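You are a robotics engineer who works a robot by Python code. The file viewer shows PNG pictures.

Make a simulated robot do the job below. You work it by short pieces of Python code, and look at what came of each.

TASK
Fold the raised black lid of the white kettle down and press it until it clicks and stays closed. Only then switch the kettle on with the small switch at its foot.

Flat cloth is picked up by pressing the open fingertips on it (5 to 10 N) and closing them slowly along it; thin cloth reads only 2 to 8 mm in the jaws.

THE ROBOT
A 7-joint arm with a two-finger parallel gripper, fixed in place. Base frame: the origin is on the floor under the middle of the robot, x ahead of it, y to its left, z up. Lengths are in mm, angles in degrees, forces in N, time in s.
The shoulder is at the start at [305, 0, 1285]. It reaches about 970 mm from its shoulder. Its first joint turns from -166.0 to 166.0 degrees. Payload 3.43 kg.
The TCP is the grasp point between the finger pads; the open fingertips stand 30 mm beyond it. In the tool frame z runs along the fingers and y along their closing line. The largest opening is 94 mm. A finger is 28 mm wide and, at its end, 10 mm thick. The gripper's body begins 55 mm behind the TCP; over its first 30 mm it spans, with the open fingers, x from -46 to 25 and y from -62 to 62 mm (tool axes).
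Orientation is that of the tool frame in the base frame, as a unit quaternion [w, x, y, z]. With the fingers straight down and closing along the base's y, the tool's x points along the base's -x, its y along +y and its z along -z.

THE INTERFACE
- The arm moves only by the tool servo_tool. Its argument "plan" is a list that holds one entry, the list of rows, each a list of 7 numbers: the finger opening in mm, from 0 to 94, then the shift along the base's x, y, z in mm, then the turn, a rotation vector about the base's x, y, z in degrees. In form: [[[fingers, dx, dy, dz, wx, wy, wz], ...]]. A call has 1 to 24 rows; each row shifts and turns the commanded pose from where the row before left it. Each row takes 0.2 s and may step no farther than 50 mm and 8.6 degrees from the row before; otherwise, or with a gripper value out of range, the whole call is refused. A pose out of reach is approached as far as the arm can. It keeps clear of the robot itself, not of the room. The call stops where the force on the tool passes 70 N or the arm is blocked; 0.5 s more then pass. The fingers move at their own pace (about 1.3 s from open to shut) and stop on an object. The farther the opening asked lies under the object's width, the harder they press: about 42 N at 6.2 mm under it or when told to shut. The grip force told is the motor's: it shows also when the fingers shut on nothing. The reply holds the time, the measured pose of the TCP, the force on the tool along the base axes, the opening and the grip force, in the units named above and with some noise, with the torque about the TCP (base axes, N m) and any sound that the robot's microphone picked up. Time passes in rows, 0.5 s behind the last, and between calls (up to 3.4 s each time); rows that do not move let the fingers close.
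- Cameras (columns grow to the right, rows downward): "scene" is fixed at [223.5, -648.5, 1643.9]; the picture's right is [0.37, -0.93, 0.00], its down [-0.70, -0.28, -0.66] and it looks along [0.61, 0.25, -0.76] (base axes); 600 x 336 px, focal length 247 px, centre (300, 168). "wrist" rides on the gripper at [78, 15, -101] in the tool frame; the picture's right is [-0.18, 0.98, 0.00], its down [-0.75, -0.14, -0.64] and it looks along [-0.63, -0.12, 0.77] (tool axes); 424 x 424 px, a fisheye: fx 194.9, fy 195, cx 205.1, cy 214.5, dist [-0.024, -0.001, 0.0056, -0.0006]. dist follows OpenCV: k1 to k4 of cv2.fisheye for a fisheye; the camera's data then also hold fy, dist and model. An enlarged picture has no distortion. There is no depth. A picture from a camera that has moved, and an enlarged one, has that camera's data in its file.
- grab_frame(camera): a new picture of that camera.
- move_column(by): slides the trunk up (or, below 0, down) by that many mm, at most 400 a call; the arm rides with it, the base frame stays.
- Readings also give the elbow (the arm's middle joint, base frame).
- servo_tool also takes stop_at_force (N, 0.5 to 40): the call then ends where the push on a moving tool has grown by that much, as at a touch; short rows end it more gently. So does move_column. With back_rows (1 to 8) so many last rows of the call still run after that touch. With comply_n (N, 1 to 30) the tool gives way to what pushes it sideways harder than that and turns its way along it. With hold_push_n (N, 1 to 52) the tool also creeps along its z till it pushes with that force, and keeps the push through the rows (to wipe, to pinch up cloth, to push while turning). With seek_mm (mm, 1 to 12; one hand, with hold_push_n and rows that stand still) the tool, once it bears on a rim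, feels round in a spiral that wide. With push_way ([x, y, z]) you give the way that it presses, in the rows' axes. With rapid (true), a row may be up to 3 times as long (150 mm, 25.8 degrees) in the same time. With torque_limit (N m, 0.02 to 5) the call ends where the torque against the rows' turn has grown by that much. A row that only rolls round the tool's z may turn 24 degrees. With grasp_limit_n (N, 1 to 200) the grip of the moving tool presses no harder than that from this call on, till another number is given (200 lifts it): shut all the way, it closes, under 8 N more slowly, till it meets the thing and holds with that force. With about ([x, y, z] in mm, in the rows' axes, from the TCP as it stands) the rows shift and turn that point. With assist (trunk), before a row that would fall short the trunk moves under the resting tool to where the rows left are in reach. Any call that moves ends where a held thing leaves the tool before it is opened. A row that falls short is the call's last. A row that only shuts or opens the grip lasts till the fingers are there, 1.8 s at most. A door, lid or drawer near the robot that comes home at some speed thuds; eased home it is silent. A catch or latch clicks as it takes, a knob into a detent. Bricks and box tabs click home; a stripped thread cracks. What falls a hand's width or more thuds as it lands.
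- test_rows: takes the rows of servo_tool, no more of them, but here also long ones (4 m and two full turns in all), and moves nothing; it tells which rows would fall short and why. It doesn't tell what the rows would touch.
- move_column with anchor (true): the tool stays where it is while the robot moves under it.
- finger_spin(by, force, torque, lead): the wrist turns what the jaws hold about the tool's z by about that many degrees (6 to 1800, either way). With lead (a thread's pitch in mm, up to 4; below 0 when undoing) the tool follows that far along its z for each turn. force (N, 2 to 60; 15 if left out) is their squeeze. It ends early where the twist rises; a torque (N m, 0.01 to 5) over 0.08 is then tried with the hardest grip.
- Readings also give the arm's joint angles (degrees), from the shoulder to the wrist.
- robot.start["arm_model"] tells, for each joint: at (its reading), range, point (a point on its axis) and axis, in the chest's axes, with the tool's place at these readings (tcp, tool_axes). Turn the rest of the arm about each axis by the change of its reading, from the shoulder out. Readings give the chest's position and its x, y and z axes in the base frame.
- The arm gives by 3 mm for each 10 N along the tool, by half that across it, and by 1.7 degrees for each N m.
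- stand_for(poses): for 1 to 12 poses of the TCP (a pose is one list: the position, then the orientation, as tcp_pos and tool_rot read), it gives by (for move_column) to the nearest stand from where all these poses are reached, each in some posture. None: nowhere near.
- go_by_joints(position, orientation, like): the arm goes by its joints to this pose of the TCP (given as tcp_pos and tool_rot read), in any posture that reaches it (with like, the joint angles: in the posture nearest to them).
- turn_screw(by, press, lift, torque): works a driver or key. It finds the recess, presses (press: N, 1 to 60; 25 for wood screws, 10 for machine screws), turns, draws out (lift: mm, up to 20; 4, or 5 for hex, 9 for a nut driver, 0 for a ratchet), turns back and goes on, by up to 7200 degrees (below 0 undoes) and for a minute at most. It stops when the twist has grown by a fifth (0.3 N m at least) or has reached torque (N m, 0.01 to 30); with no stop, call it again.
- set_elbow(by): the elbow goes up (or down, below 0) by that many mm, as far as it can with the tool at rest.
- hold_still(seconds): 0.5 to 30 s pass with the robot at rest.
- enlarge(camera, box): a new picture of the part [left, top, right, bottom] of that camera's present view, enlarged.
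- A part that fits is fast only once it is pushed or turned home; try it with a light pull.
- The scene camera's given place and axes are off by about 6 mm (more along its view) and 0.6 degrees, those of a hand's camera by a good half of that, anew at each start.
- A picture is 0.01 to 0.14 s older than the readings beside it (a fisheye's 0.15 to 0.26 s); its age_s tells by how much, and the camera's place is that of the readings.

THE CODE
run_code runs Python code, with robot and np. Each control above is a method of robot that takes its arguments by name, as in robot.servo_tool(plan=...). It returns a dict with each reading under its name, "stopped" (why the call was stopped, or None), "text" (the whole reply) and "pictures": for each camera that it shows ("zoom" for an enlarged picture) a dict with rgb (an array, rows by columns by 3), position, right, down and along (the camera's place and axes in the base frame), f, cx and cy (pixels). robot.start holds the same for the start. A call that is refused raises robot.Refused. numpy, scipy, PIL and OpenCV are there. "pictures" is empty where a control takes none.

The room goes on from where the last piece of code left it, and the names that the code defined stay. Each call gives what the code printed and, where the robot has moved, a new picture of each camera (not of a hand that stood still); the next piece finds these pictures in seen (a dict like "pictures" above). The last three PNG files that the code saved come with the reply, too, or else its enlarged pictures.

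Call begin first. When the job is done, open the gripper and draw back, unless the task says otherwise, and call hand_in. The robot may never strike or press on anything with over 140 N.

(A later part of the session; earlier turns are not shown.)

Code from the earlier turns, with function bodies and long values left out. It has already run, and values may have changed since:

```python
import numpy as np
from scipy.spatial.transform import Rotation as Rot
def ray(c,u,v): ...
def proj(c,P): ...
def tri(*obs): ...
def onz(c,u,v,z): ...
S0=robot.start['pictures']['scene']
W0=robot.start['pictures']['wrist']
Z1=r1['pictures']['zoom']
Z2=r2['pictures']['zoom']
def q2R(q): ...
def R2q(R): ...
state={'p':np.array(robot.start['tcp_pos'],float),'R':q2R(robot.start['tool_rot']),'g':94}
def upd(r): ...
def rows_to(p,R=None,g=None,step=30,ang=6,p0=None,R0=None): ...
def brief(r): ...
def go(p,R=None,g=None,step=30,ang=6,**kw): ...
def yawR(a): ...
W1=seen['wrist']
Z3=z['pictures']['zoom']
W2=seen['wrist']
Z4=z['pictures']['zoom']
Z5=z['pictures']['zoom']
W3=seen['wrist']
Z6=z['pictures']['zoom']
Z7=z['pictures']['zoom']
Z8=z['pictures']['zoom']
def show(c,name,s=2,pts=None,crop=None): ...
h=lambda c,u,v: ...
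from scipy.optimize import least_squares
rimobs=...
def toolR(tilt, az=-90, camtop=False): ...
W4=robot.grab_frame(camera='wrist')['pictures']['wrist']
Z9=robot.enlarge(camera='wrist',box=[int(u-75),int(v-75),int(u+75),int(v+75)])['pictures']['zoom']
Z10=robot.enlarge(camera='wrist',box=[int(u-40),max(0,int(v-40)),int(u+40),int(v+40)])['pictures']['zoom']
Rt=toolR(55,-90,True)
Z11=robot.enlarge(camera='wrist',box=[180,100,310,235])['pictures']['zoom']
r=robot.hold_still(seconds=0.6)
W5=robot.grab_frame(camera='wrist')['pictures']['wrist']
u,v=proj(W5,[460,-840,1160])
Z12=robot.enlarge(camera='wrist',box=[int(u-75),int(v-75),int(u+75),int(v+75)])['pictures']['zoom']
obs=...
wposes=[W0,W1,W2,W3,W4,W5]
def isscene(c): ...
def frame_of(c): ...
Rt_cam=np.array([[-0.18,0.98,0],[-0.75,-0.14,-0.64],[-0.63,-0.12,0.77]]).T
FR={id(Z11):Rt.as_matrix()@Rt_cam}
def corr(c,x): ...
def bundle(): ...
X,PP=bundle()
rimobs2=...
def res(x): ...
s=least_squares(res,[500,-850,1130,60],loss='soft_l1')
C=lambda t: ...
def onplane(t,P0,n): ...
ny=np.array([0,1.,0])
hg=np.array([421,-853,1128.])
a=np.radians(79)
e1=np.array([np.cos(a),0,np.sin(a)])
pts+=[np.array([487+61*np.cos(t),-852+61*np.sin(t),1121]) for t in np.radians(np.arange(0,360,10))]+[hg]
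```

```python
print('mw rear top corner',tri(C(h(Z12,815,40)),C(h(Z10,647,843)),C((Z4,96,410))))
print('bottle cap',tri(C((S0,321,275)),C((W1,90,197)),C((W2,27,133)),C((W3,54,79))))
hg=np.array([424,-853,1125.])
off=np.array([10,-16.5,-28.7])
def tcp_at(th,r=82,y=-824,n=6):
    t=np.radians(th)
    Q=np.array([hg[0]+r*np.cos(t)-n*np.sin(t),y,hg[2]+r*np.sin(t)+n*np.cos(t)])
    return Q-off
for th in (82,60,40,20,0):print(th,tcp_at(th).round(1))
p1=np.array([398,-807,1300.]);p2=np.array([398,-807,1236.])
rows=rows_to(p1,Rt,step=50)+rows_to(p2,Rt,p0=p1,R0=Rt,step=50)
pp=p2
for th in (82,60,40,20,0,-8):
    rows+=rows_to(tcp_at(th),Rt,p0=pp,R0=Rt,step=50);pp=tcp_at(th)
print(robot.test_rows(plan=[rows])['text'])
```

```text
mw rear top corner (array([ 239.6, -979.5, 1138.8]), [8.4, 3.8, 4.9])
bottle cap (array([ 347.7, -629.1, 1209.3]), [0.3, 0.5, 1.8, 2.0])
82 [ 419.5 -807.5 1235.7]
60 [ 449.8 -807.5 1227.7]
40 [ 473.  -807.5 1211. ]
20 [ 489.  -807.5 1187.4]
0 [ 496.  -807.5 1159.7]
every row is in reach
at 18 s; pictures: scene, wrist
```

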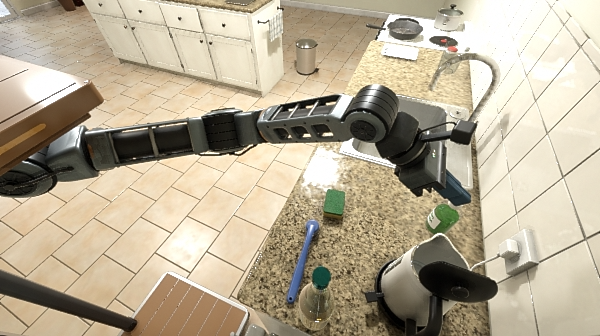

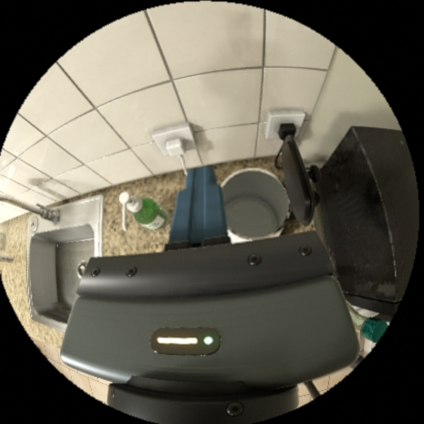

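```python
r=go([545,-800,1305],Rt)
r=go([398,-807,1300],Rt,step=20)
r=go([398,-807,1275],Rt,step=10,stop_at_force=5)
```

```text
stopped None | tcp [546.4, -799.8, 1304.1] | F [0.3, -0.3, 0.9] | T [-0.05, -0.01, 0.0] | gap 0.0 | J [45.8, 84.3, 52.9, 62.5, 123.7, 65.2, -9.4] | elbow [564.4, -311.8, 1266.9]
stopped None | tcp [396.0, -808.4, 1299.7] | F [0.6, 0.2, 0.1] | T [-0.02, -0.01, -0.01] | gap 0.0 | J [53.7, 83.0, 56.1, 72.7, 134.0, 69.9, -26.9] | elbow [515.3, -342.0, 1250.6]
stopped None | tcp [399.0, -808.1, 1275.0] | F [0.3, -1.3, 0.8] | T [0.02, 0.0, -0.01] | gap 0.0 | J [52.7, 80.8, 57.2, 74.2, 135.2, 68.6, -27.5] | elbow [521.9, -338.2, 1237.7]
at 22 s; pictures: scene, wrist
```

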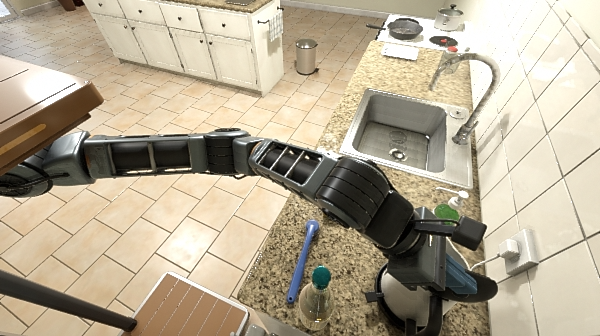

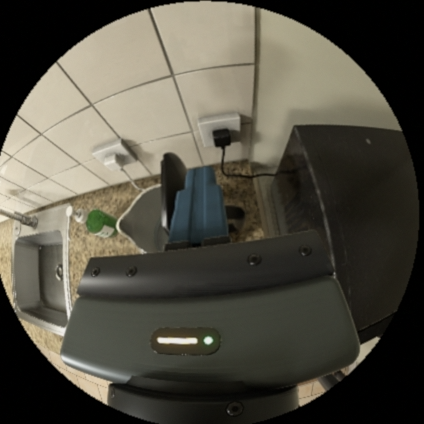

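```python
r=robot.set_elbow(by=80);upd(r);brief(r)
r=go([396,-807,1237],Rt,step=8,stop_at_force=5)
Z13=robot.enlarge(camera='wrist',box=[130,110,270,250])['pictures']['zoom']
Z14=robot.enlarge(camera='scene',box=[370,220,520,336])['pictures']['zoom']
```

```text
stopped None | tcp [399.4, -807.7, 1274.6] | F [-0.3, -0.3, -0.8] | T [0.0, 0.0, -0.04] | gap 0.0 | J [47.8, 87.7, 73.1, 75.6, 127.6, 58.8, -36.8] | elbow [546.6, -322.3, 1299.9]
stopped None | tcp [396.1, -807.3, 1238.0] | F [0.2, 0.4, -0.1] | T [0.02, -0.03, 0.0] | gap 0.0 | J [47.7, 85.1, 74.9, 76.4, 130.1, 57.6, -38.1] | elbow [547.4, -321.5, 1280.3]
at 26 s; pictures: scene, wrist, 054_zoom.png, 055_zoom.png
```

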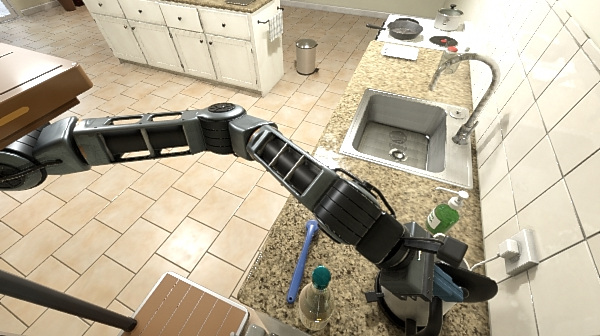

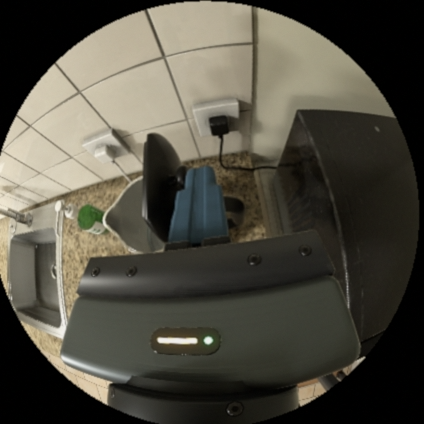

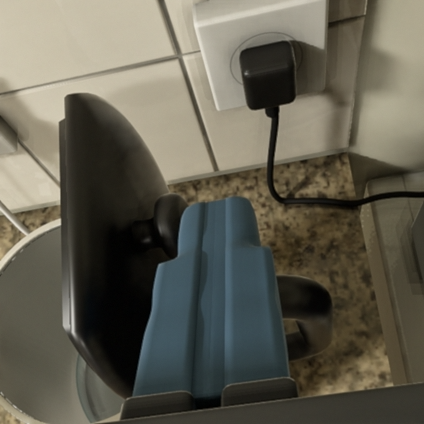

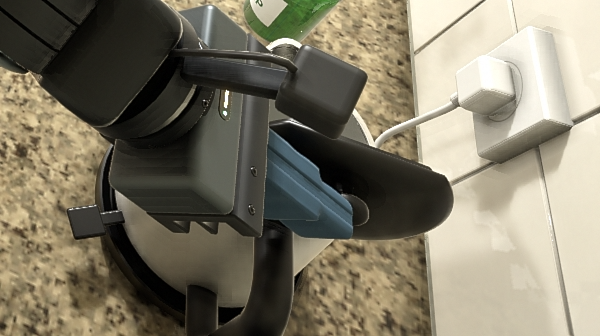

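```python
W6=seen['wrist'];wposes.append(W6)
print('near corner',tri(C((Z13,68,330)),C(h(Z8,503,257))),tri(C((Z13,68,330)),C(h(Z12,482,465))))
print('far corner',tri(C((Z13,68,95)),C(h(Z8,885,395))))
print('knob',tri(C((Z13,178,222)),C(h(Z8,637,477))))
print('tip a',tri(C((Z13,248,199)),C((Z14,352,237))))
print('tip in tool', state['R'].inv().apply(tri(C((Z13,248,199)),C((Z14,353,205)))[0]-state['p']))
tp=[state['p']+state['R'].apply([x,y,30]) for x in(-14,14) for y in(-10,10)]
show(corr(Z13,X),'a.png',pts=tp+[PP['knob'],PP['near'],PP['far']]);show(corr(Z14,X),'b.png',pts=tp+[PP['knob'],PP['near'],PP['far']])
```

```text
near corner (array([ 445.2, -812.9, 1224.4]), [2.7, 2.7]) (array([ 445.5, -810.9, 1229.2]), [0.4, 0.4])
far corner (array([ 450.2, -904.6, 1212.5]), [1.6, 1.6])
knob (array([ 422.7, -865.9, 1176.2]), [0.1, 0.1])
tip a (array([ 390.8, -849.5, 1217.7]), [1.3, 1.3])
tip in tool [30.4426936   7.35875315  3.81983744]
at 26 s; pictures: a.png, b.png
```

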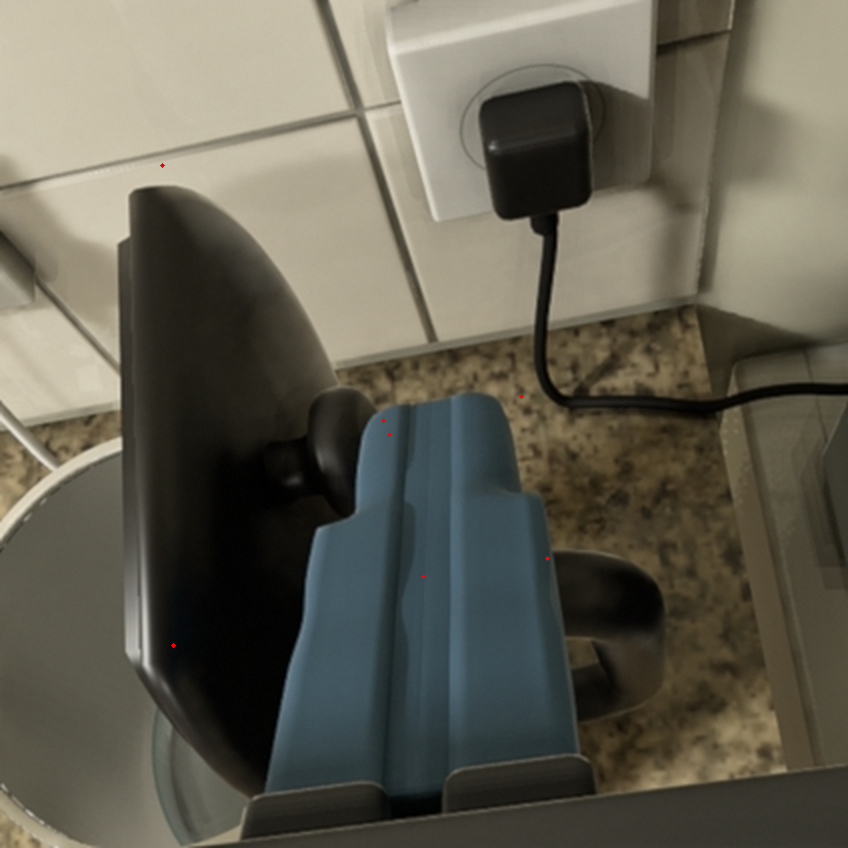

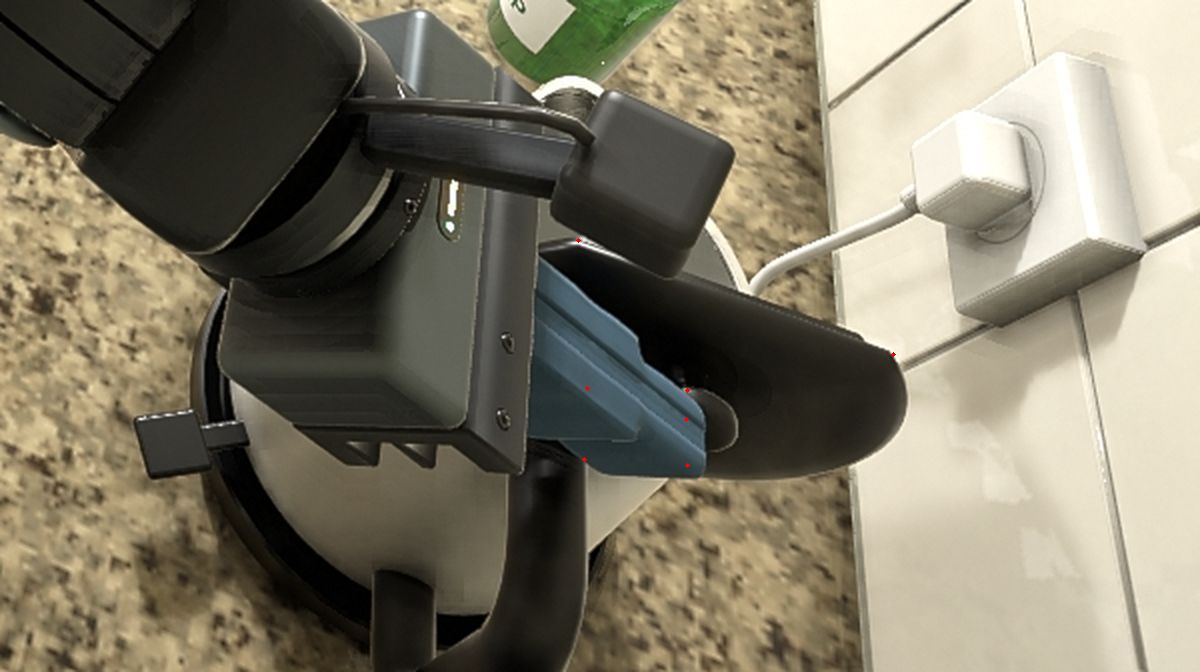

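```python
hg=np.array([426,-853,1124.])
def path(points,step=6,g=0):
    rows=[];pp=state['p']
    for P in points:
        rows+=rows_to(P,state['R'],g=g,p0=pp,R0=state['R'],step=step);pp=np.array(P,float)
    return rows
def run(rows,**kw):
    r=robot.servo_tool(plan=[rows],**kw);upd(r);brief(r);return r
r=run(path([[398,-804,1233]]+[tcp_at(t,r=80,y=-821) for t in (82,75,68,61,55)],step=7),stop_at_force=6)
Z15=robot.enlarge(camera='wrist',box=[130,110,270,250])['pictures']['zoom']
Z16=robot.enlarge(camera='scene',box=[370,220,520,336])['pictures']['zoom']
```

```text
stopped None | tcp [456.7, -804.0, 1222.4] | F [-0.5, 0.6, -0.4] | T [0.01, 0.01, 0.02] | gap 0.0 | J [43.4, 83.5, 74.7, 74.3, 126.9, 53.9, -31.4] | elbow [574.5, -301.3, 1270.3]
   >> heard: click
at 29 s; pictures: scene, wrist, 058_zoom.png, 059_zoom.png
```

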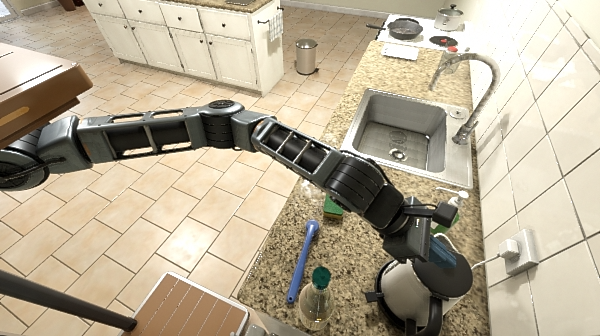

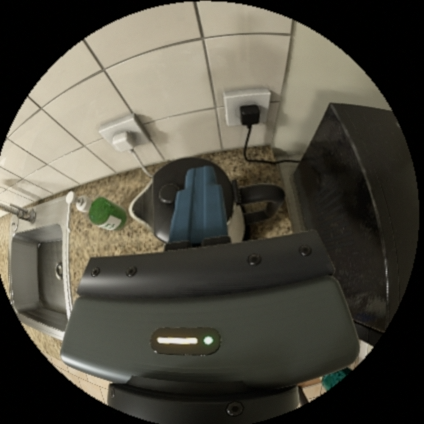

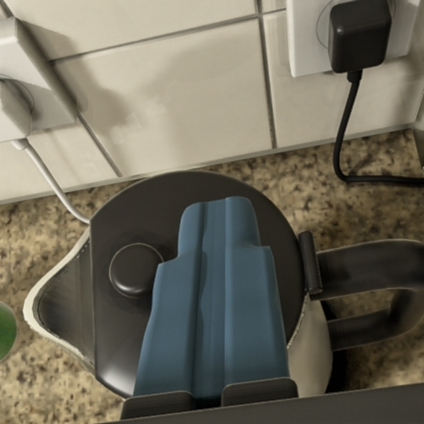

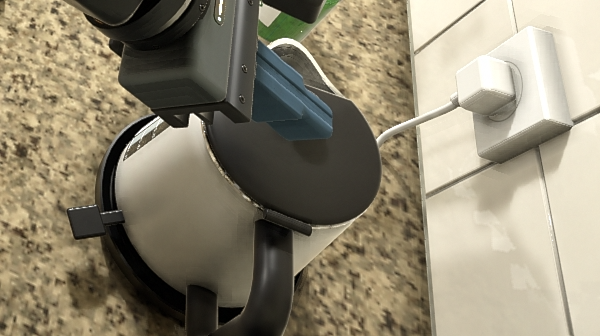

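```python
W7=seen['wrist'];wposes.append(W7)
print(r['text'])
r=go([500,-700,1225],Rt,step=20)
r=robot.hold_still(seconds=0.6);upd(r)
W8=robot.grab_frame(camera='wrist')['pictures']['wrist'];wposes.append(W8)
u,v=proj(W8,[490,-850,1130]);print(u,v)
Z17=robot.enlarge(camera='wrist',box=[int(u-55),int(v-55),int(u+55),int(v+55)])['pictures']['zoom']
Z18=robot.enlarge(camera='scene',box=[390,225,500,320])['pictures']['zoom']
show(Z17,'a.png');show(Z18,'b.png')
```

```text
t: 28.9
tcp_pos: [456.7, -804.0, 1222.4]
tool_rot: [-0.324, -0.627, 0.629, -0.327]
force: [-0.5, 0.6, -0.4]
wrist_torque: [0.01, 0.01, 0.02]
finger_gap: 0.0
gripper_force: 29.3
joint angles: [43.4, 83.5, 74.7, 74.3, 126.9, 53.9, -31.4]
elbow: [574.5, -301.3, 1270.3]
joints allow a turn about the tool's z of: [220.0, -170.0]
trunk travel left (down, up): [-420.0, 70.0]
chest position: [306.2, -2.4, 1305.0]
chest axes: [[1.0, 0.0, -0.0014], [0.0, 1.0, 0.001], [0.0014, -0.001, 1.0]]
heard: click
stopped None | tcp [499.1, -699.9, 1224.1] | F [0.1, 0.0, -0.7] | T [0.0, -0.01, 0.01] | gap 0.0 | J [27.1, 80.5, 74.6, 96.4, 127.7, 59.0, -35.4] | elbow [642.0, -216.9, 1246.7]
211.60711362085723 126.46394966434468
at 31 s; pictures: scene, wrist, a.png, b.png
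```

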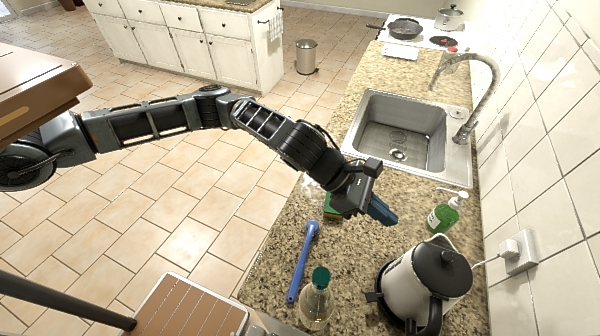

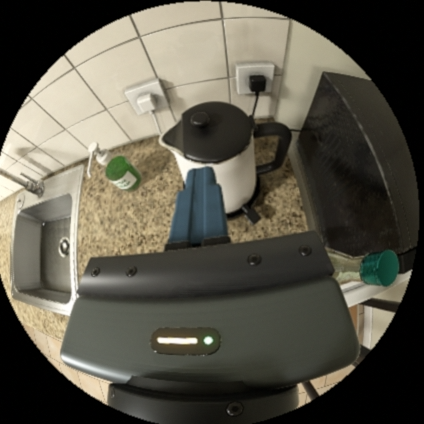

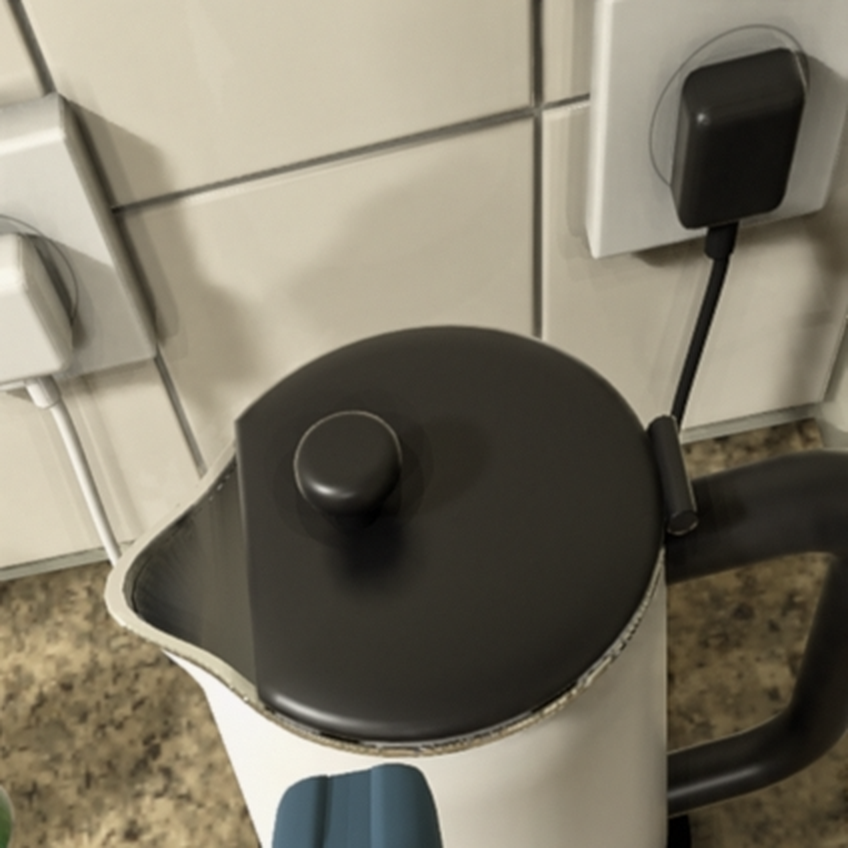

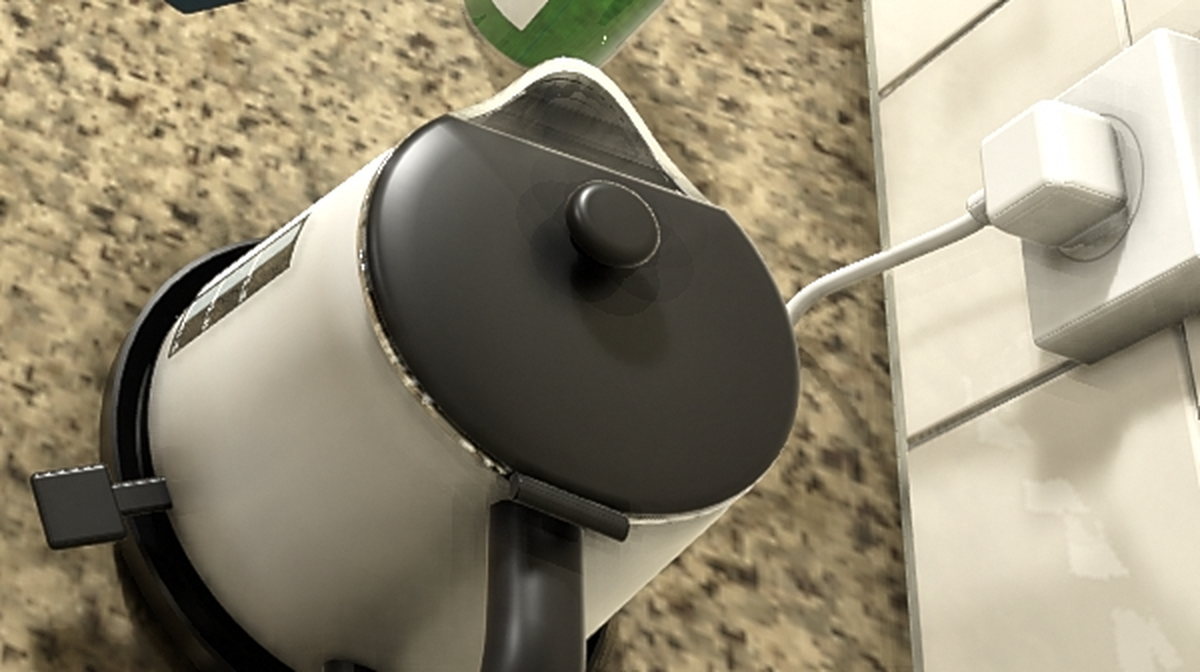

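```python
print('knob',tri(C((Z15,136,268)),C(h(Z17,349,455)),C(h(Z18,620,222))))
print('near corner',tri(C((Z15,95,375)),C(h(Z17,260,695)),C(h(Z18,448,115))))
print('far corner',tri(C((Z15,90,221)),C(h(Z17,238,420)),C(h(Z18,727,210))))
print('spout',tri(C((Z15,24,308)),C(h(Z17,106,598)),C(h(Z18,567,58))))
print('hinge near',tri(C((Z15,316,296)),C(h(Z17,683,522)),C(h(Z18,510,487))))
print('hinge far',tri(C((Z15,305,233)),C(h(Z17,662,418)),C(h(Z18,629,528))))
```

```text
knob (array([ 505.8, -857.1, 1140.5]), [3.8, 1.4, 3.0])
near corner (array([ 536.5, -815.3, 1116.2]), [3.8, 0.8, 3.6])
far corner (array([ 536.3, -897.6, 1117.1]), [4.3, 1.8, 3.6])
spout (array([ 575.4, -853.9, 1112.9]), [2.8, 2.0, 4.4])
hinge near (array([ 428.1, -841. , 1114.5]), [4.2, 2.5, 2.7])
hinge far (array([ 428.6, -872.4, 1115.1]), [3.4, 2.0, 1.9])
at 31 s; pictures: none, as the robot has not moved
```

```python
r=go([505,-803,1200],Rt,step=20)
r=go([505,-803,1175],Rt,step=8,stop_at_force=4)
r=go([505,-803,1140],Rt,step=2,stop_at_force=4)
r=robot.hold_still(seconds=0.6);upd(r);brief(r)
Z19=robot.enlarge(camera='scene',box=[390,215,500,310])['pictures']['zoom']
Z20=robot.enlarge(camera='wrist',box=[130,100,290,260])['pictures']['zoom']
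```

```text
stopped None | tcp [505.7, -803.4, 1199.8] | F [0.1, 1.1, 0.6] | T [-0.02, 0.0, 0.0] | gap 0.0 | J [40.8, 81.5, 74.5, 70.8, 123.7, 50.0, -24.8] | elbow [582.7, -291.4, 1257.7]
stopped None | tcp [507.0, -803.3, 1174.6] | F [0.0, 0.2, 0.0] | T [0.06, 0.01, 0.02] | gap 0.0 | J [40.6, 79.7, 75.6, 71.0, 125.7, 48.6, -25.3] | elbow [581.8, -289.7, 1244.3]
stopped stopped in row 11: the force on the tool changed by as much as was asked; the commanded pose now lies on the row's line, as far along as the tool got | tcp [503.4, -802.3, 1158.8] | F [0.6, 0.6, 0.8] | T [-0.05, 0.03, 0.0] | gap 0.0 | J [40.5, 78.4, 76.2, 71.1, 127.0, 47.6, -25.8] | elbow [582.5, -287.2, 1231.9]
stopped None | tcp [503.4, -802.3, 1158.2] | F [-0.4, 0.5, 0.7] | T [0.01, -0.01, 0.01] | gap 0.0 | J [40.5, 78.4, 76.2, 71.1, 126.9, 47.6, -25.7] | elbow [581.3, -288.0, 1235.9]
at 38 s; pictures: scene, wrist, 071_zoom.png, 072_zoom.png
```

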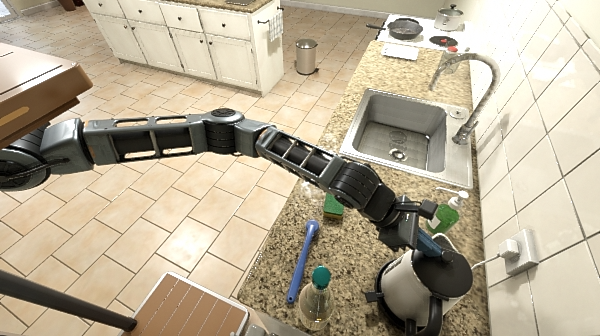

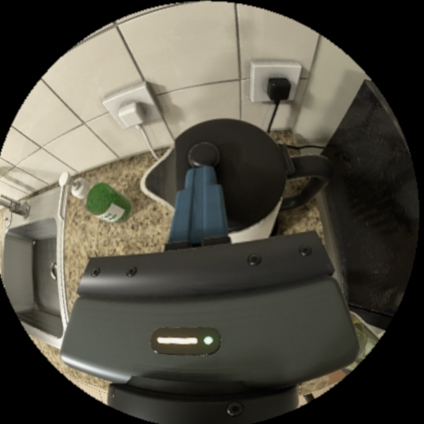

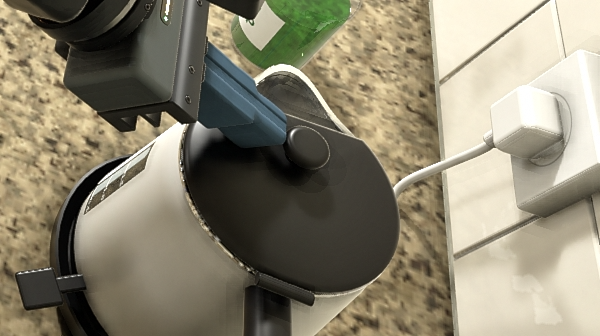

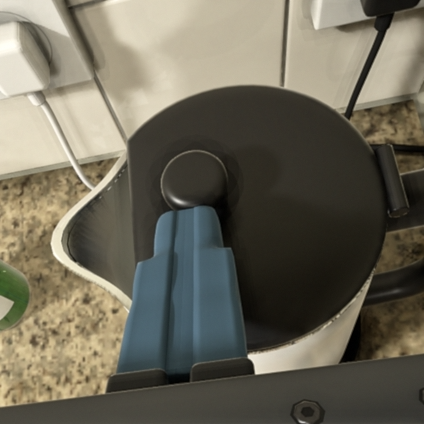

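```python
for i in range(12):
    r=run([[0,0,0,-1,0,0,0],[0,0,0,0,0,0,0],[0,0,0,0,0,0,0]])
    if r['force'][2]>19 or np.hypot(*r['force'][:2])>9 or r['stopped']:break
Z19=robot.enlarge(camera='scene',box=[390,215,500,310])['pictures']['zoom']
```

```text
stopped None | tcp [503.1, -802.7, 1159.3] | F [0.2, 1.4, 2.9] | T [-0.06, 0.05, 0.03] | gap 0.0 | J [40.4, 78.4, 76.2, 71.3, 127.1, 47.6, -25.9] | elbow [581.9, -286.6, 1232.8]
stopped None | tcp [503.4, -802.7, 1159.3] | F [-0.1, 0.4, 4.4] | T [-0.04, -0.02, 0.03] | gap 0.0 | J [40.4, 78.3, 76.2, 71.2, 127.1, 47.5, -25.9] | elbow [581.9, -286.6, 1232.8]
stopped None | tcp [503.2, -802.7, 1159.2] | F [-0.6, 0.8, 6.7] | T [-0.09, 0.0, -0.01] | gap 0.0 | J [40.4, 78.2, 76.2, 71.4, 127.4, 47.2, -26.0] | elbow [581.5, -286.2, 1232.0]
stopped None | tcp [503.0, -802.6, 1159.1] | F [1.0, 0.5, 7.7] | T [-0.1, -0.02, 0.02] | gap 0.0 | J [40.3, 78.1, 76.2, 71.4, 127.5, 47.2, -26.1] | elbow [582.9, -285.5, 1230.8]
stopped None | tcp [502.7, -802.4, 1159.1] | F [0.0, 0.3, 9.3] | T [-0.14, -0.01, 0.0] | gap 0.0 | J [40.3, 78.1, 76.2, 71.5, 127.6, 47.1, -26.1] | elbow [582.9, -285.5, 1230.8]
stopped None | tcp [503.8, -801.6, 1159.6] | F [0.5, 0.9, 11.3] | T [-0.17, -0.01, 0.01] | gap 0.0 | J [40.2, 78.0, 76.2, 71.7, 127.7, 47.0, -26.1] | elbow [583.8, -281.5, 1231.7]
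stopped None | tcp [503.5, -801.3, 1159.6] | F [0.5, 0.7, 12.5] | T [-0.17, -0.03, -0.02] | gap 0.0 | J [40.1, 77.9, 76.2, 71.8, 127.9, 46.9, -26.3] | elbow [586.4, -287.2, 1229.1]
stopped None | tcp [503.6, -801.7, 1159.6] | F [0.8, 2.3, 12.1] | T [-0.2, -0.01, 0.01] | gap 0.0 | J [40.2, 78.0, 76.2, 71.7, 127.8, 46.9, -26.2] | elbow [586.4, -287.2, 1229.1]
stopped None | tcp [503.6, -802.0, 1159.6] | F [-0.1, 2.5, 13.8] | T [-0.18, 0.02, -0.01] | gap 0.0 | J [40.2, 77.9, 76.2, 71.6, 127.8, 46.8, -26.2] | elbow [583.6, -283.9, 1229.2]
stopped None | tcp [503.3, -801.5, 1159.5] | F [0.0, 1.5, 16.5] | T [-0.24, 0.03, 0.03] | gap 0.0 | J [40.1, 77.8, 76.2, 71.8, 128.1, 46.7, -26.3] | elbow [582.3, -284.4, 1229.7]
stopped None | tcp [503.4, -801.7, 1159.4] | F [0.0, 2.5, 17.6] | T [-0.26, -0.01, -0.03] | gap 0.0 | J [40.1, 77.8, 76.1, 71.8, 128.1, 46.6, -26.3] | elbow [582.3, -284.4, 1229.7]
stopped None | tcp [504.0, -801.3, 1159.3] | F [-0.1, 2.7, 19.5] | T [-0.28, -0.01, 0.03] | gap 0.0 | J [40.1, 77.7, 76.1, 71.8, 128.2, 46.5, -26.3] | elbow [582.3, -284.4, 1229.7]
at 46 s; pictures: scene, wrist, 086_zoom.png
```

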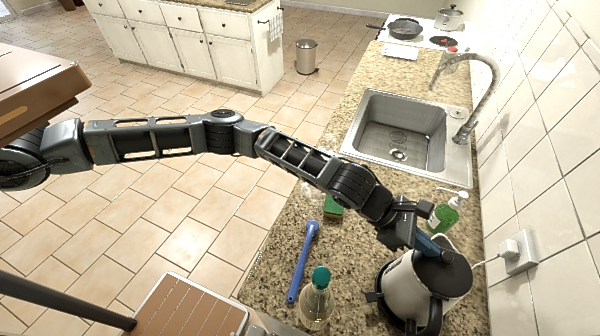

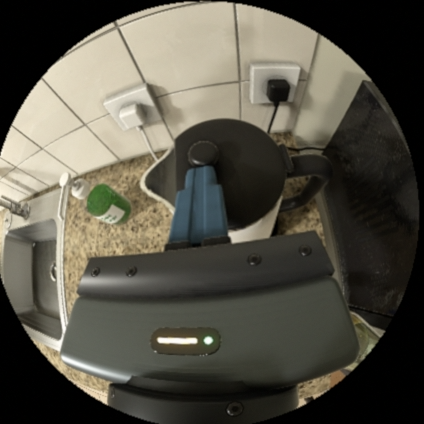

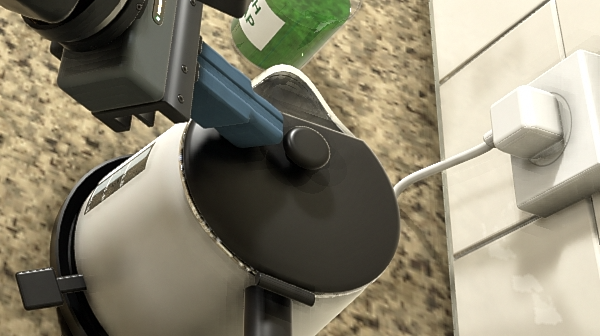

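```python
r=run([[0,0,0,3,0,0,0]]*4+[[0,0,0,8,0,0,0]]*5)
r=go([540,-660,1260],Rt,step=25)
Rmid=Rt*Rot.from_euler('z',90,degrees=True)
r=go([540,-660,1260],Rmid,ang=8)
Rs=toolR(52,-90,False)
r=go([540,-660,1260],Rs,ang=8)
print(robot.test_rows(plan=[rows_to([520,-700,1125],Rs)])['text'])
```

```text
stopped None | tcp [503.0, -802.0, 1200.4] | F [-0.9, 0.0, -0.1] | T [0.02, -0.01, 0.02] | gap 0.0 | J [40.7, 81.5, 74.5, 71.4, 124.4, 50.3, -25.3] | elbow [581.0, -290.7, 1256.5]
stopped None | tcp [541.4, -658.9, 1257.3] | F [-0.4, -0.1, 0.5] | T [-0.01, -0.02, -0.05] | gap 0.0 | J [20.6, 82.2, 71.7, 100.2, 121.8, 60.7, -31.3] | elbow [668.7, -175.8, 1262.7]
stopped None | tcp [539.9, -661.8, 1261.2] | F [0.0, -0.2, 0.5] | T [0.0, 0.01, -0.01] | gap 0.0 | J [18.1, 98.8, 87.4, 99.5, 113.9, 44.7, 48.5] | elbow [669.9, -160.8, 1368.1]
stopped None | tcp [540.3, -661.2, 1259.4] | F [-0.6, 0.6, 0.8] | T [0.01, -0.01, 0.02] | gap 0.0 | J [18.9, 108.4, 96.5, 98.5, 106.1, 36.8, 136.0] | elbow [653.4, -163.5, 1429.5]
every row is in reach
at 56 s; pictures: scene, wrist
```

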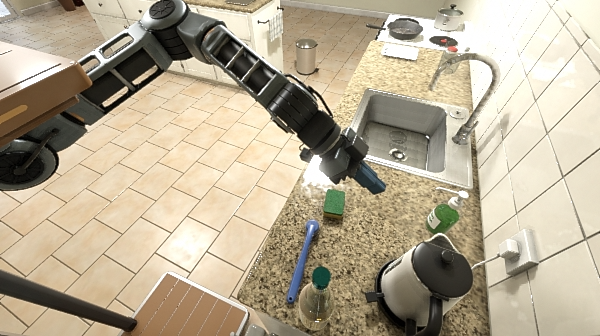

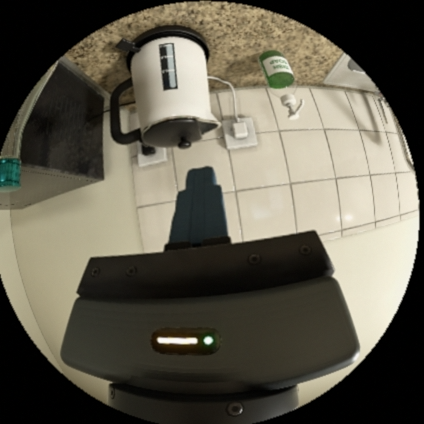

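```python
r=go([520,-690,1122],Rs,g=94,step=15)
r=robot.hold_still(seconds=0.8);upd(r)
W9=robot.grab_frame(camera='wrist')['pictures']['wrist'];wposes.append(W9)
u,v=proj(W9,[492,-840,1122]);print(u,v)
Z21=robot.enlarge(camera='wrist',box=[int(u-60),int(v-60),int(u+60),int(v+60)])['pictures']['zoom']
u,v=proj(W9,[440,-765,945]);print(u,v)
Z22=robot.enlarge(camera='wrist',box=[int(u-40),int(v-40),int(u+40),int(v+40)])['pictures']['zoom']
show(Z21,'a.png');show(Z22,'b.png')
```

```text
stopped None | tcp [520.1, -689.3, 1120.8] | F [-0.1, 0.4, 0.1] | T [-0.01, 0.01, 0.0] | gap 93.9 | J [25.0, 94.6, 103.2, 94.9, 127.1, 35.2, 126.1] | elbow [652.3, -204.6, 1331.4]
198.45607583623274 208.81626325449625
135.00206662093086 85.5361280478431
at 59 s; pictures: scene, wrist, a.png, b.png
```

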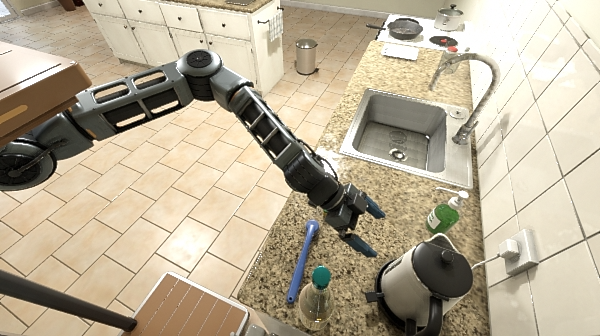

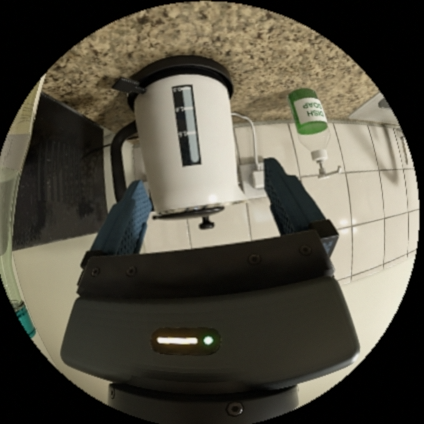

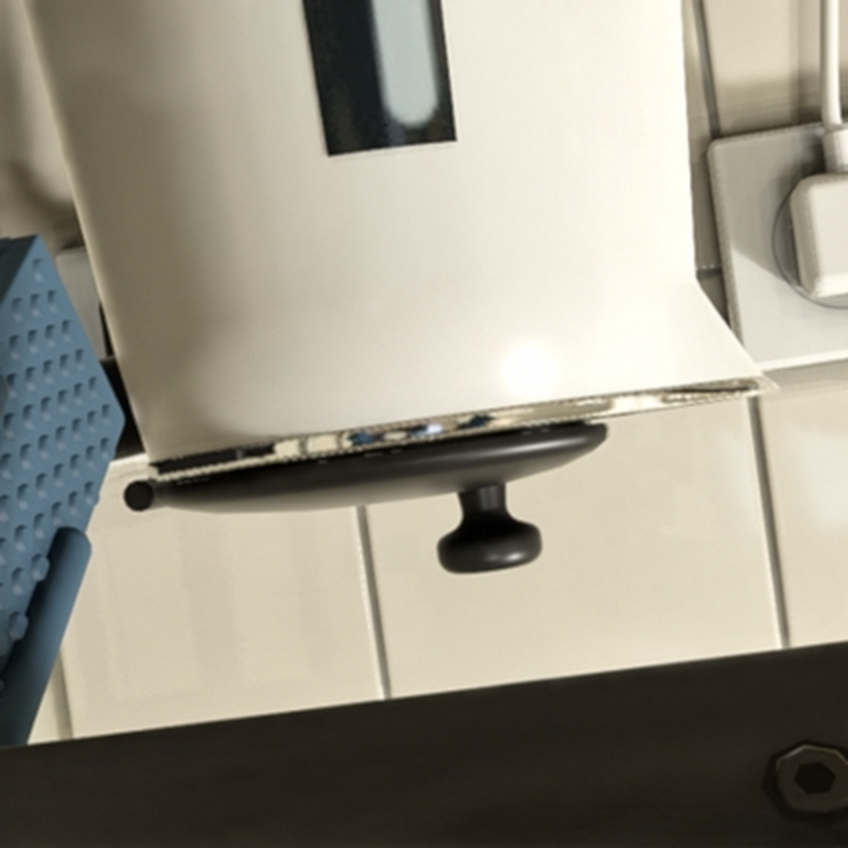

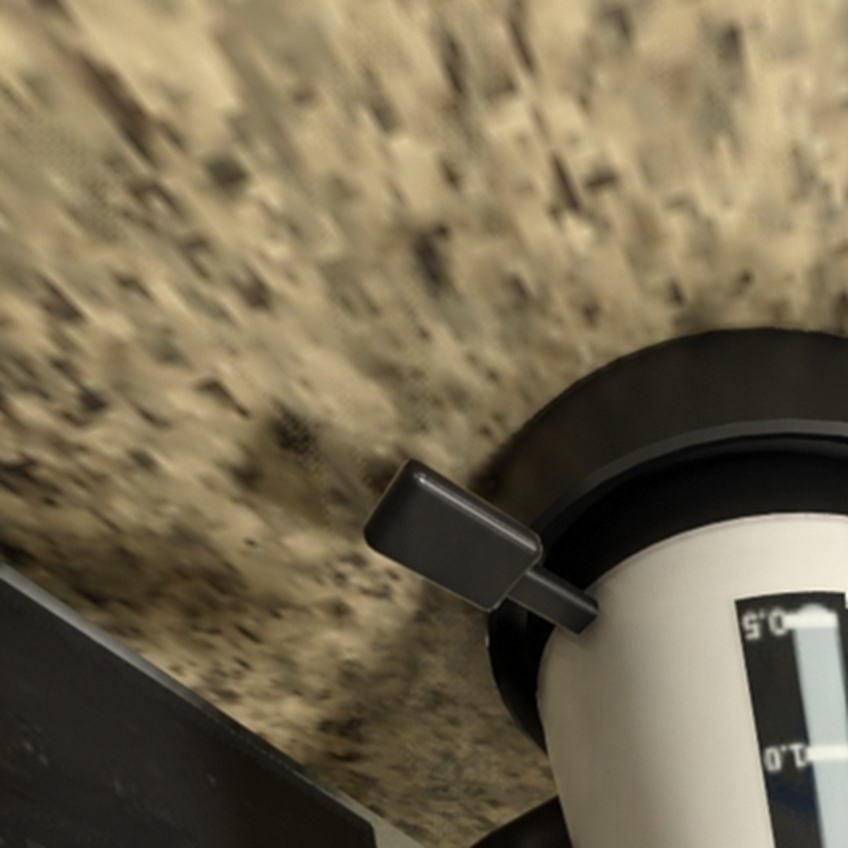

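```python
for n,p in zip(('s0','s1','s2','s3'),[(417,476),(366,537),(490,610),(540,548)]):
    obs[n].append(h(Z22,*p))
    print(n,tri(*[C(t) for t in obs[n]]), tri(*[C(t) for t in obs[n] if t[0] is not Z11]))
Z23=robot.enlarge(camera='scene',box=[270,250,400,336])['pictures']['zoom']
bp=[np.array([348+R_*np.cos(t),-629+R_*np.sin(t),z_]) for R_,z_ in((38,905),(38,1050),(15,1150),(15,1209)) for t in np.radians(np.arange(0,360,20))]
show(corr(Z23,X),'a.png',pts=bp);show(corr(Z2,X),'b.png',pts=bp)
```

```text
s0 (array([ 429. , -738.6,  945.8]), [3.4, 1.4, 1.3, 0.5, 3.4, 6.7, 2.2]) (array([ 430.3, -738.3,  946.1]), [2.6, 2.2, 0.8, 1.3, 2.4, 1.9])
s1 (array([ 408.1, -751.1,  943.9]), [3.6, 1.8, 1.8, 0.8, 2.2, 6.4, 1.4]) (array([ 409.5, -750.5,  944.5]), [3.0, 2.0, 1.1, 0.8, 1.5, 1.5])
s2 (array([ 423. , -775.5,  945.8]), [2.6, 2.5, 2.2, 0.7, 1.2, 4.5, 1.7]) (array([ 423.9, -775. ,  946.2]), [2.5, 2.2, 1.5, 1.1, 1.2, 1.8])
s3 (array([ 443.7, -763.1,  945.5]), [3.4, 1.4, 1.0, 0.8, 2.5, 5.8, 1.4]) (array([ 444.6, -763.5,  945. ]), [2.6, 1.8, 1.5, 1.0, 1.6, 1.5])
at 59 s; pictures: a.png, b.png
```

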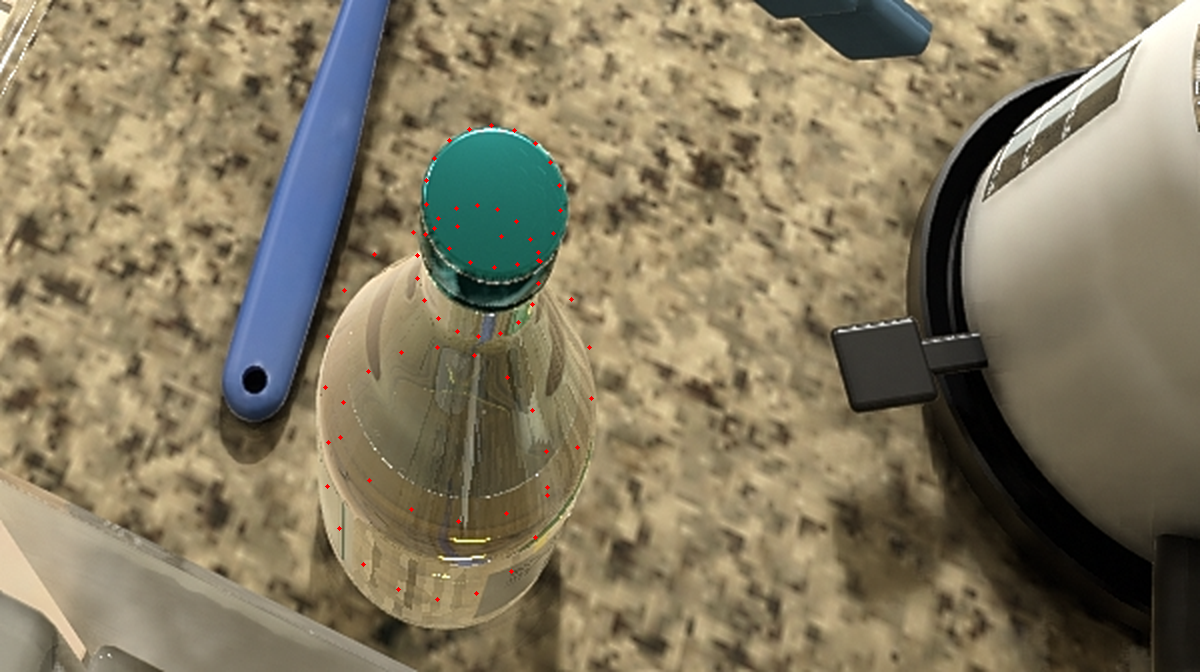

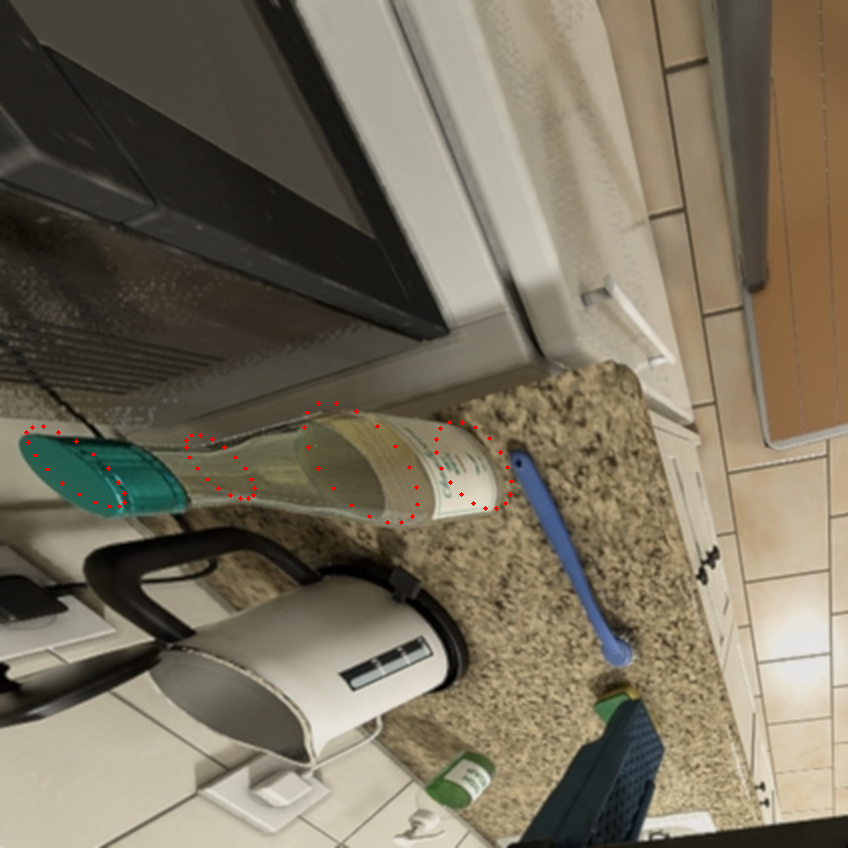

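```python
def box(x,y,z,n=6):
    return np.array([[a,b,c] for a in np.linspace(*x,n) for b in np.linspace(*y,n+3) for c in np.linspace(*z,n)])
def cyl(r_,z0,z1):
    return np.array([[r_*np.cos(t),r_*np.sin(t),z] for t in np.radians(np.arange(0,360,20)) for z in np.linspace(z0,z1,6)])
HP=np.vstack([box((-46,25),(-62,62),(-120,-55)),cyl(45,-120,-170),cyl(62,-170,-260),box((55,103),(-10,40),(-135,-90)),box((-16,16),(-22,22),(-55,0))])
def clear(p,R):
    P=p+R.apply(HP)
    rk=np.interp(P[:,2],[900,940,1121],[82,74,62]);dk=np.hypot(P[:,0]-488,P[:,1]+853)-rk
    dk=np.where(P[:,2]>1150,np.hypot(np.maximum(dk,0),P[:,2]-1150),dk)
    rb=np.interp(P[:,2],[900,1060,1150,1210],[39,39,17,17]);db=np.hypot(P[:,0]-347,P[:,1]+630)-rb
    db=np.where(P[:,2]>1212,np.hypot(np.maximum(db,0),P[:,2]-1212),db)
    return round(dk.min()),round(db.min()),round(P[:,2].min()-905)
SW=np.array([426,-756,945.])
def low_pt(R):
    c=np.array([[x,y,30] for x in(-13,13) for y in(-8,8)]);w=R.apply(c);k=np.exp(-(w[:,2]-w[:,2].min())/1.5);return (w*k[:,None]).sum(0)/k.sum()
out=[]
for tilt in (20,25,30,35,40,45):
  for az in range(-150,-70,10):
    for roll in range(-90,91,15):
      R=toolR(tilt,az)*Rot.from_euler('z',roll,degrees=True)
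      p=SW-low_pt(R);c=clear(p,R);out.append((min(c),tilt,az,roll,c))
out.sort(reverse=True)
for o in out[:20]:print(o)
print([o for o in out if o[3]==0][:6])
```

```text
(32, 45, -110, 90, (32, 32, 51))
(30, 45, -120, 90, (30, 46, 51))
(30, 40, -110, 90, (30, 32, 54))
(28, 40, -120, 90, (28, 46, 54))
(26, 45, -120, -30, (26, 26, 54))
(26, 45, -120, -45, (26, 36, 53))
(26, 45, -130, 75, (26, 42, 51))
(25, 45, -120, 75, (32, 25, 51))
(25, 40, -120, -45, (25, 33, 55))
(24, 40, -120, 75, (26, 24, 54))
(24, 40, -120, -30, (24, 27, 57))
(24, 35, -110, 90, (24, 32, 57))
(24, 35, -110, -30, (26, 24, 59))
(23, 45, -130, -60, (23, 42, 52))
(23, 35, -120, -45, (23, 30, 58))
(22, 45, -120, -15, (22, 24, 56))
(22, 40, -130, 75, (22, 41, 54))
(21, 45, -130, -45, (21, 45, 53))
(21, 30, -110, -30, (21, 25, 61))
(20, 45, -130, 90, (20, 57, 51))
[(16, 45, -110, 0, (26, 16, 59)), (16, 40, -110, 0, (18, 16, 61)), (15, 45, -120, 0, (15, 30, 59)), (9, 35, -110, 0, (9, 16, 63)), (8, 30, -100, 0, (11, 8, 64)), (7, 40, -120, 0, (7, 30, 61))]
at 59 s; pictures: none, as the robot has not moved
```

```python
Rw=toolR(40,-119)*Rot.from_euler('z',-40,degrees=True)
lp=low_pt(Rw);pc=SW-lp;print('low pt',lp,'tcp at contact',pc, 'cam',pc+Rw.apply([78,15,-101]))
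pa=np.array([510,-680,1100.]);pb=pc+[25,35,60];pd=pc+[0,0,25]
def check(seq):
    p,R=state['p'],state['R'];rows=[]
    for P,RR in seq:
        rr=rows_to(P,RR,g=0,p0=p,R0=R,step=25,ang=7);cs=[]
        for q in rr:
            p=p+q[1:4];R=Rot.from_rotvec(q[4:],degrees=True)*R;cs.append(clear(p,R))
        print(np.round(P),np.min(cs,0));rows+=rr
    return rows
rows=check([(pa,Rw),(pb,Rw),(pd,Rw),(pc-[0,0,15],Rw)])
print(len(rows),robot.test_rows(plan=[rows])['text'])
```

```text
low pt [ -5.86286036  -5.68382494 -32.60586638] tcp at contact [ 431.86286036 -750.31617506  977.60586638] cam [ 455.30790093 -628.30485566 1010.3712141 ]
[ 510. -680. 1100.] [ 93  92 178]
[ 457. -715. 1038.] [ 58  43 116]
[ 432. -750. 1003.] [26 38 81]
[ 432. -750.  963.] [24 31 41]
14 every row is in reach
at 59 s; pictures: scene, wrist
```

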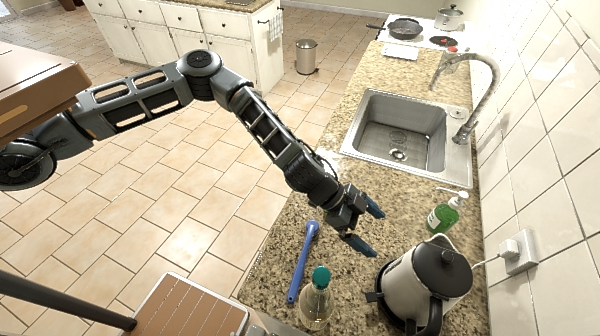

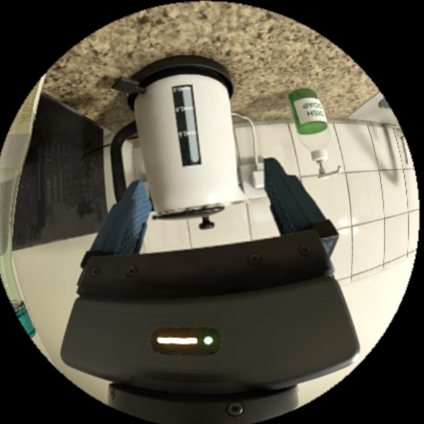

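```python
r=run([[0,0,0,0,0,0,0]]);state['g']=0
r=go(pa,Rw,step=20,ang=5)
r=go(pb,Rw,step=10,stop_at_force=5)
r=robot.hold_still(seconds=0.6);upd(r)
W10=robot.grab_frame(camera='wrist')['pictures']['wrist'];wposes.append(W10)
u,v=proj(W10,SW);print(u,v)
Z24=robot.enlarge(camera='wrist',box=[int(u-55),int(v-55),int(u+55),int(v+55)])['pictures']['zoom']
Z25=robot.enlarge(camera='scene',box=[300,230,430,336])['pictures']['zoom']
sp=[PP[k] for k in('s0','s1','s2','s3')]
tips=lambda:[state['p']+state['R'].apply([x,y,30]) for x in(-13,13) for y in(-8,8)]
show(corr(Z24,X),'a.png',pts=sp+tips());show(corr(Z25,X),'b.png',pts=sp+tips())
```

```text
stopped None | tcp [519.6, -689.8, 1121.1] | F [-0.6, -0.6, 0.3] | T [0.03, 0.03, 0.01] | gap 0.0 | J [25.0, 94.6, 103.1, 95.0, 127.3, 35.3, 125.9] | elbow [653.6, -203.1, 1331.2]
stopped None | tcp [509.6, -680.1, 1100.6] | F [0.3, -0.5, 0.8] | T [-0.01, -0.01, 0.02] | gap 0.0 | J [26.7, 91.3, 98.6, 82.3, 78.2, 42.4, 155.0] | elbow [645.8, -216.1, 1308.4]
stopped None | tcp [456.2, -715.7, 1039.1] | F [0.4, 0.3, -0.4] | T [0.01, 0.02, -0.01] | gap 0.0 | J [34.9, 86.9, 102.4, 76.8, 83.4, 37.7, 150.9] | elbow [609.0, -259.8, 1275.8]
208.16400243607006 130.04329417887467
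at 68 s; pictures: scene, wrist, a.png, b.png
```

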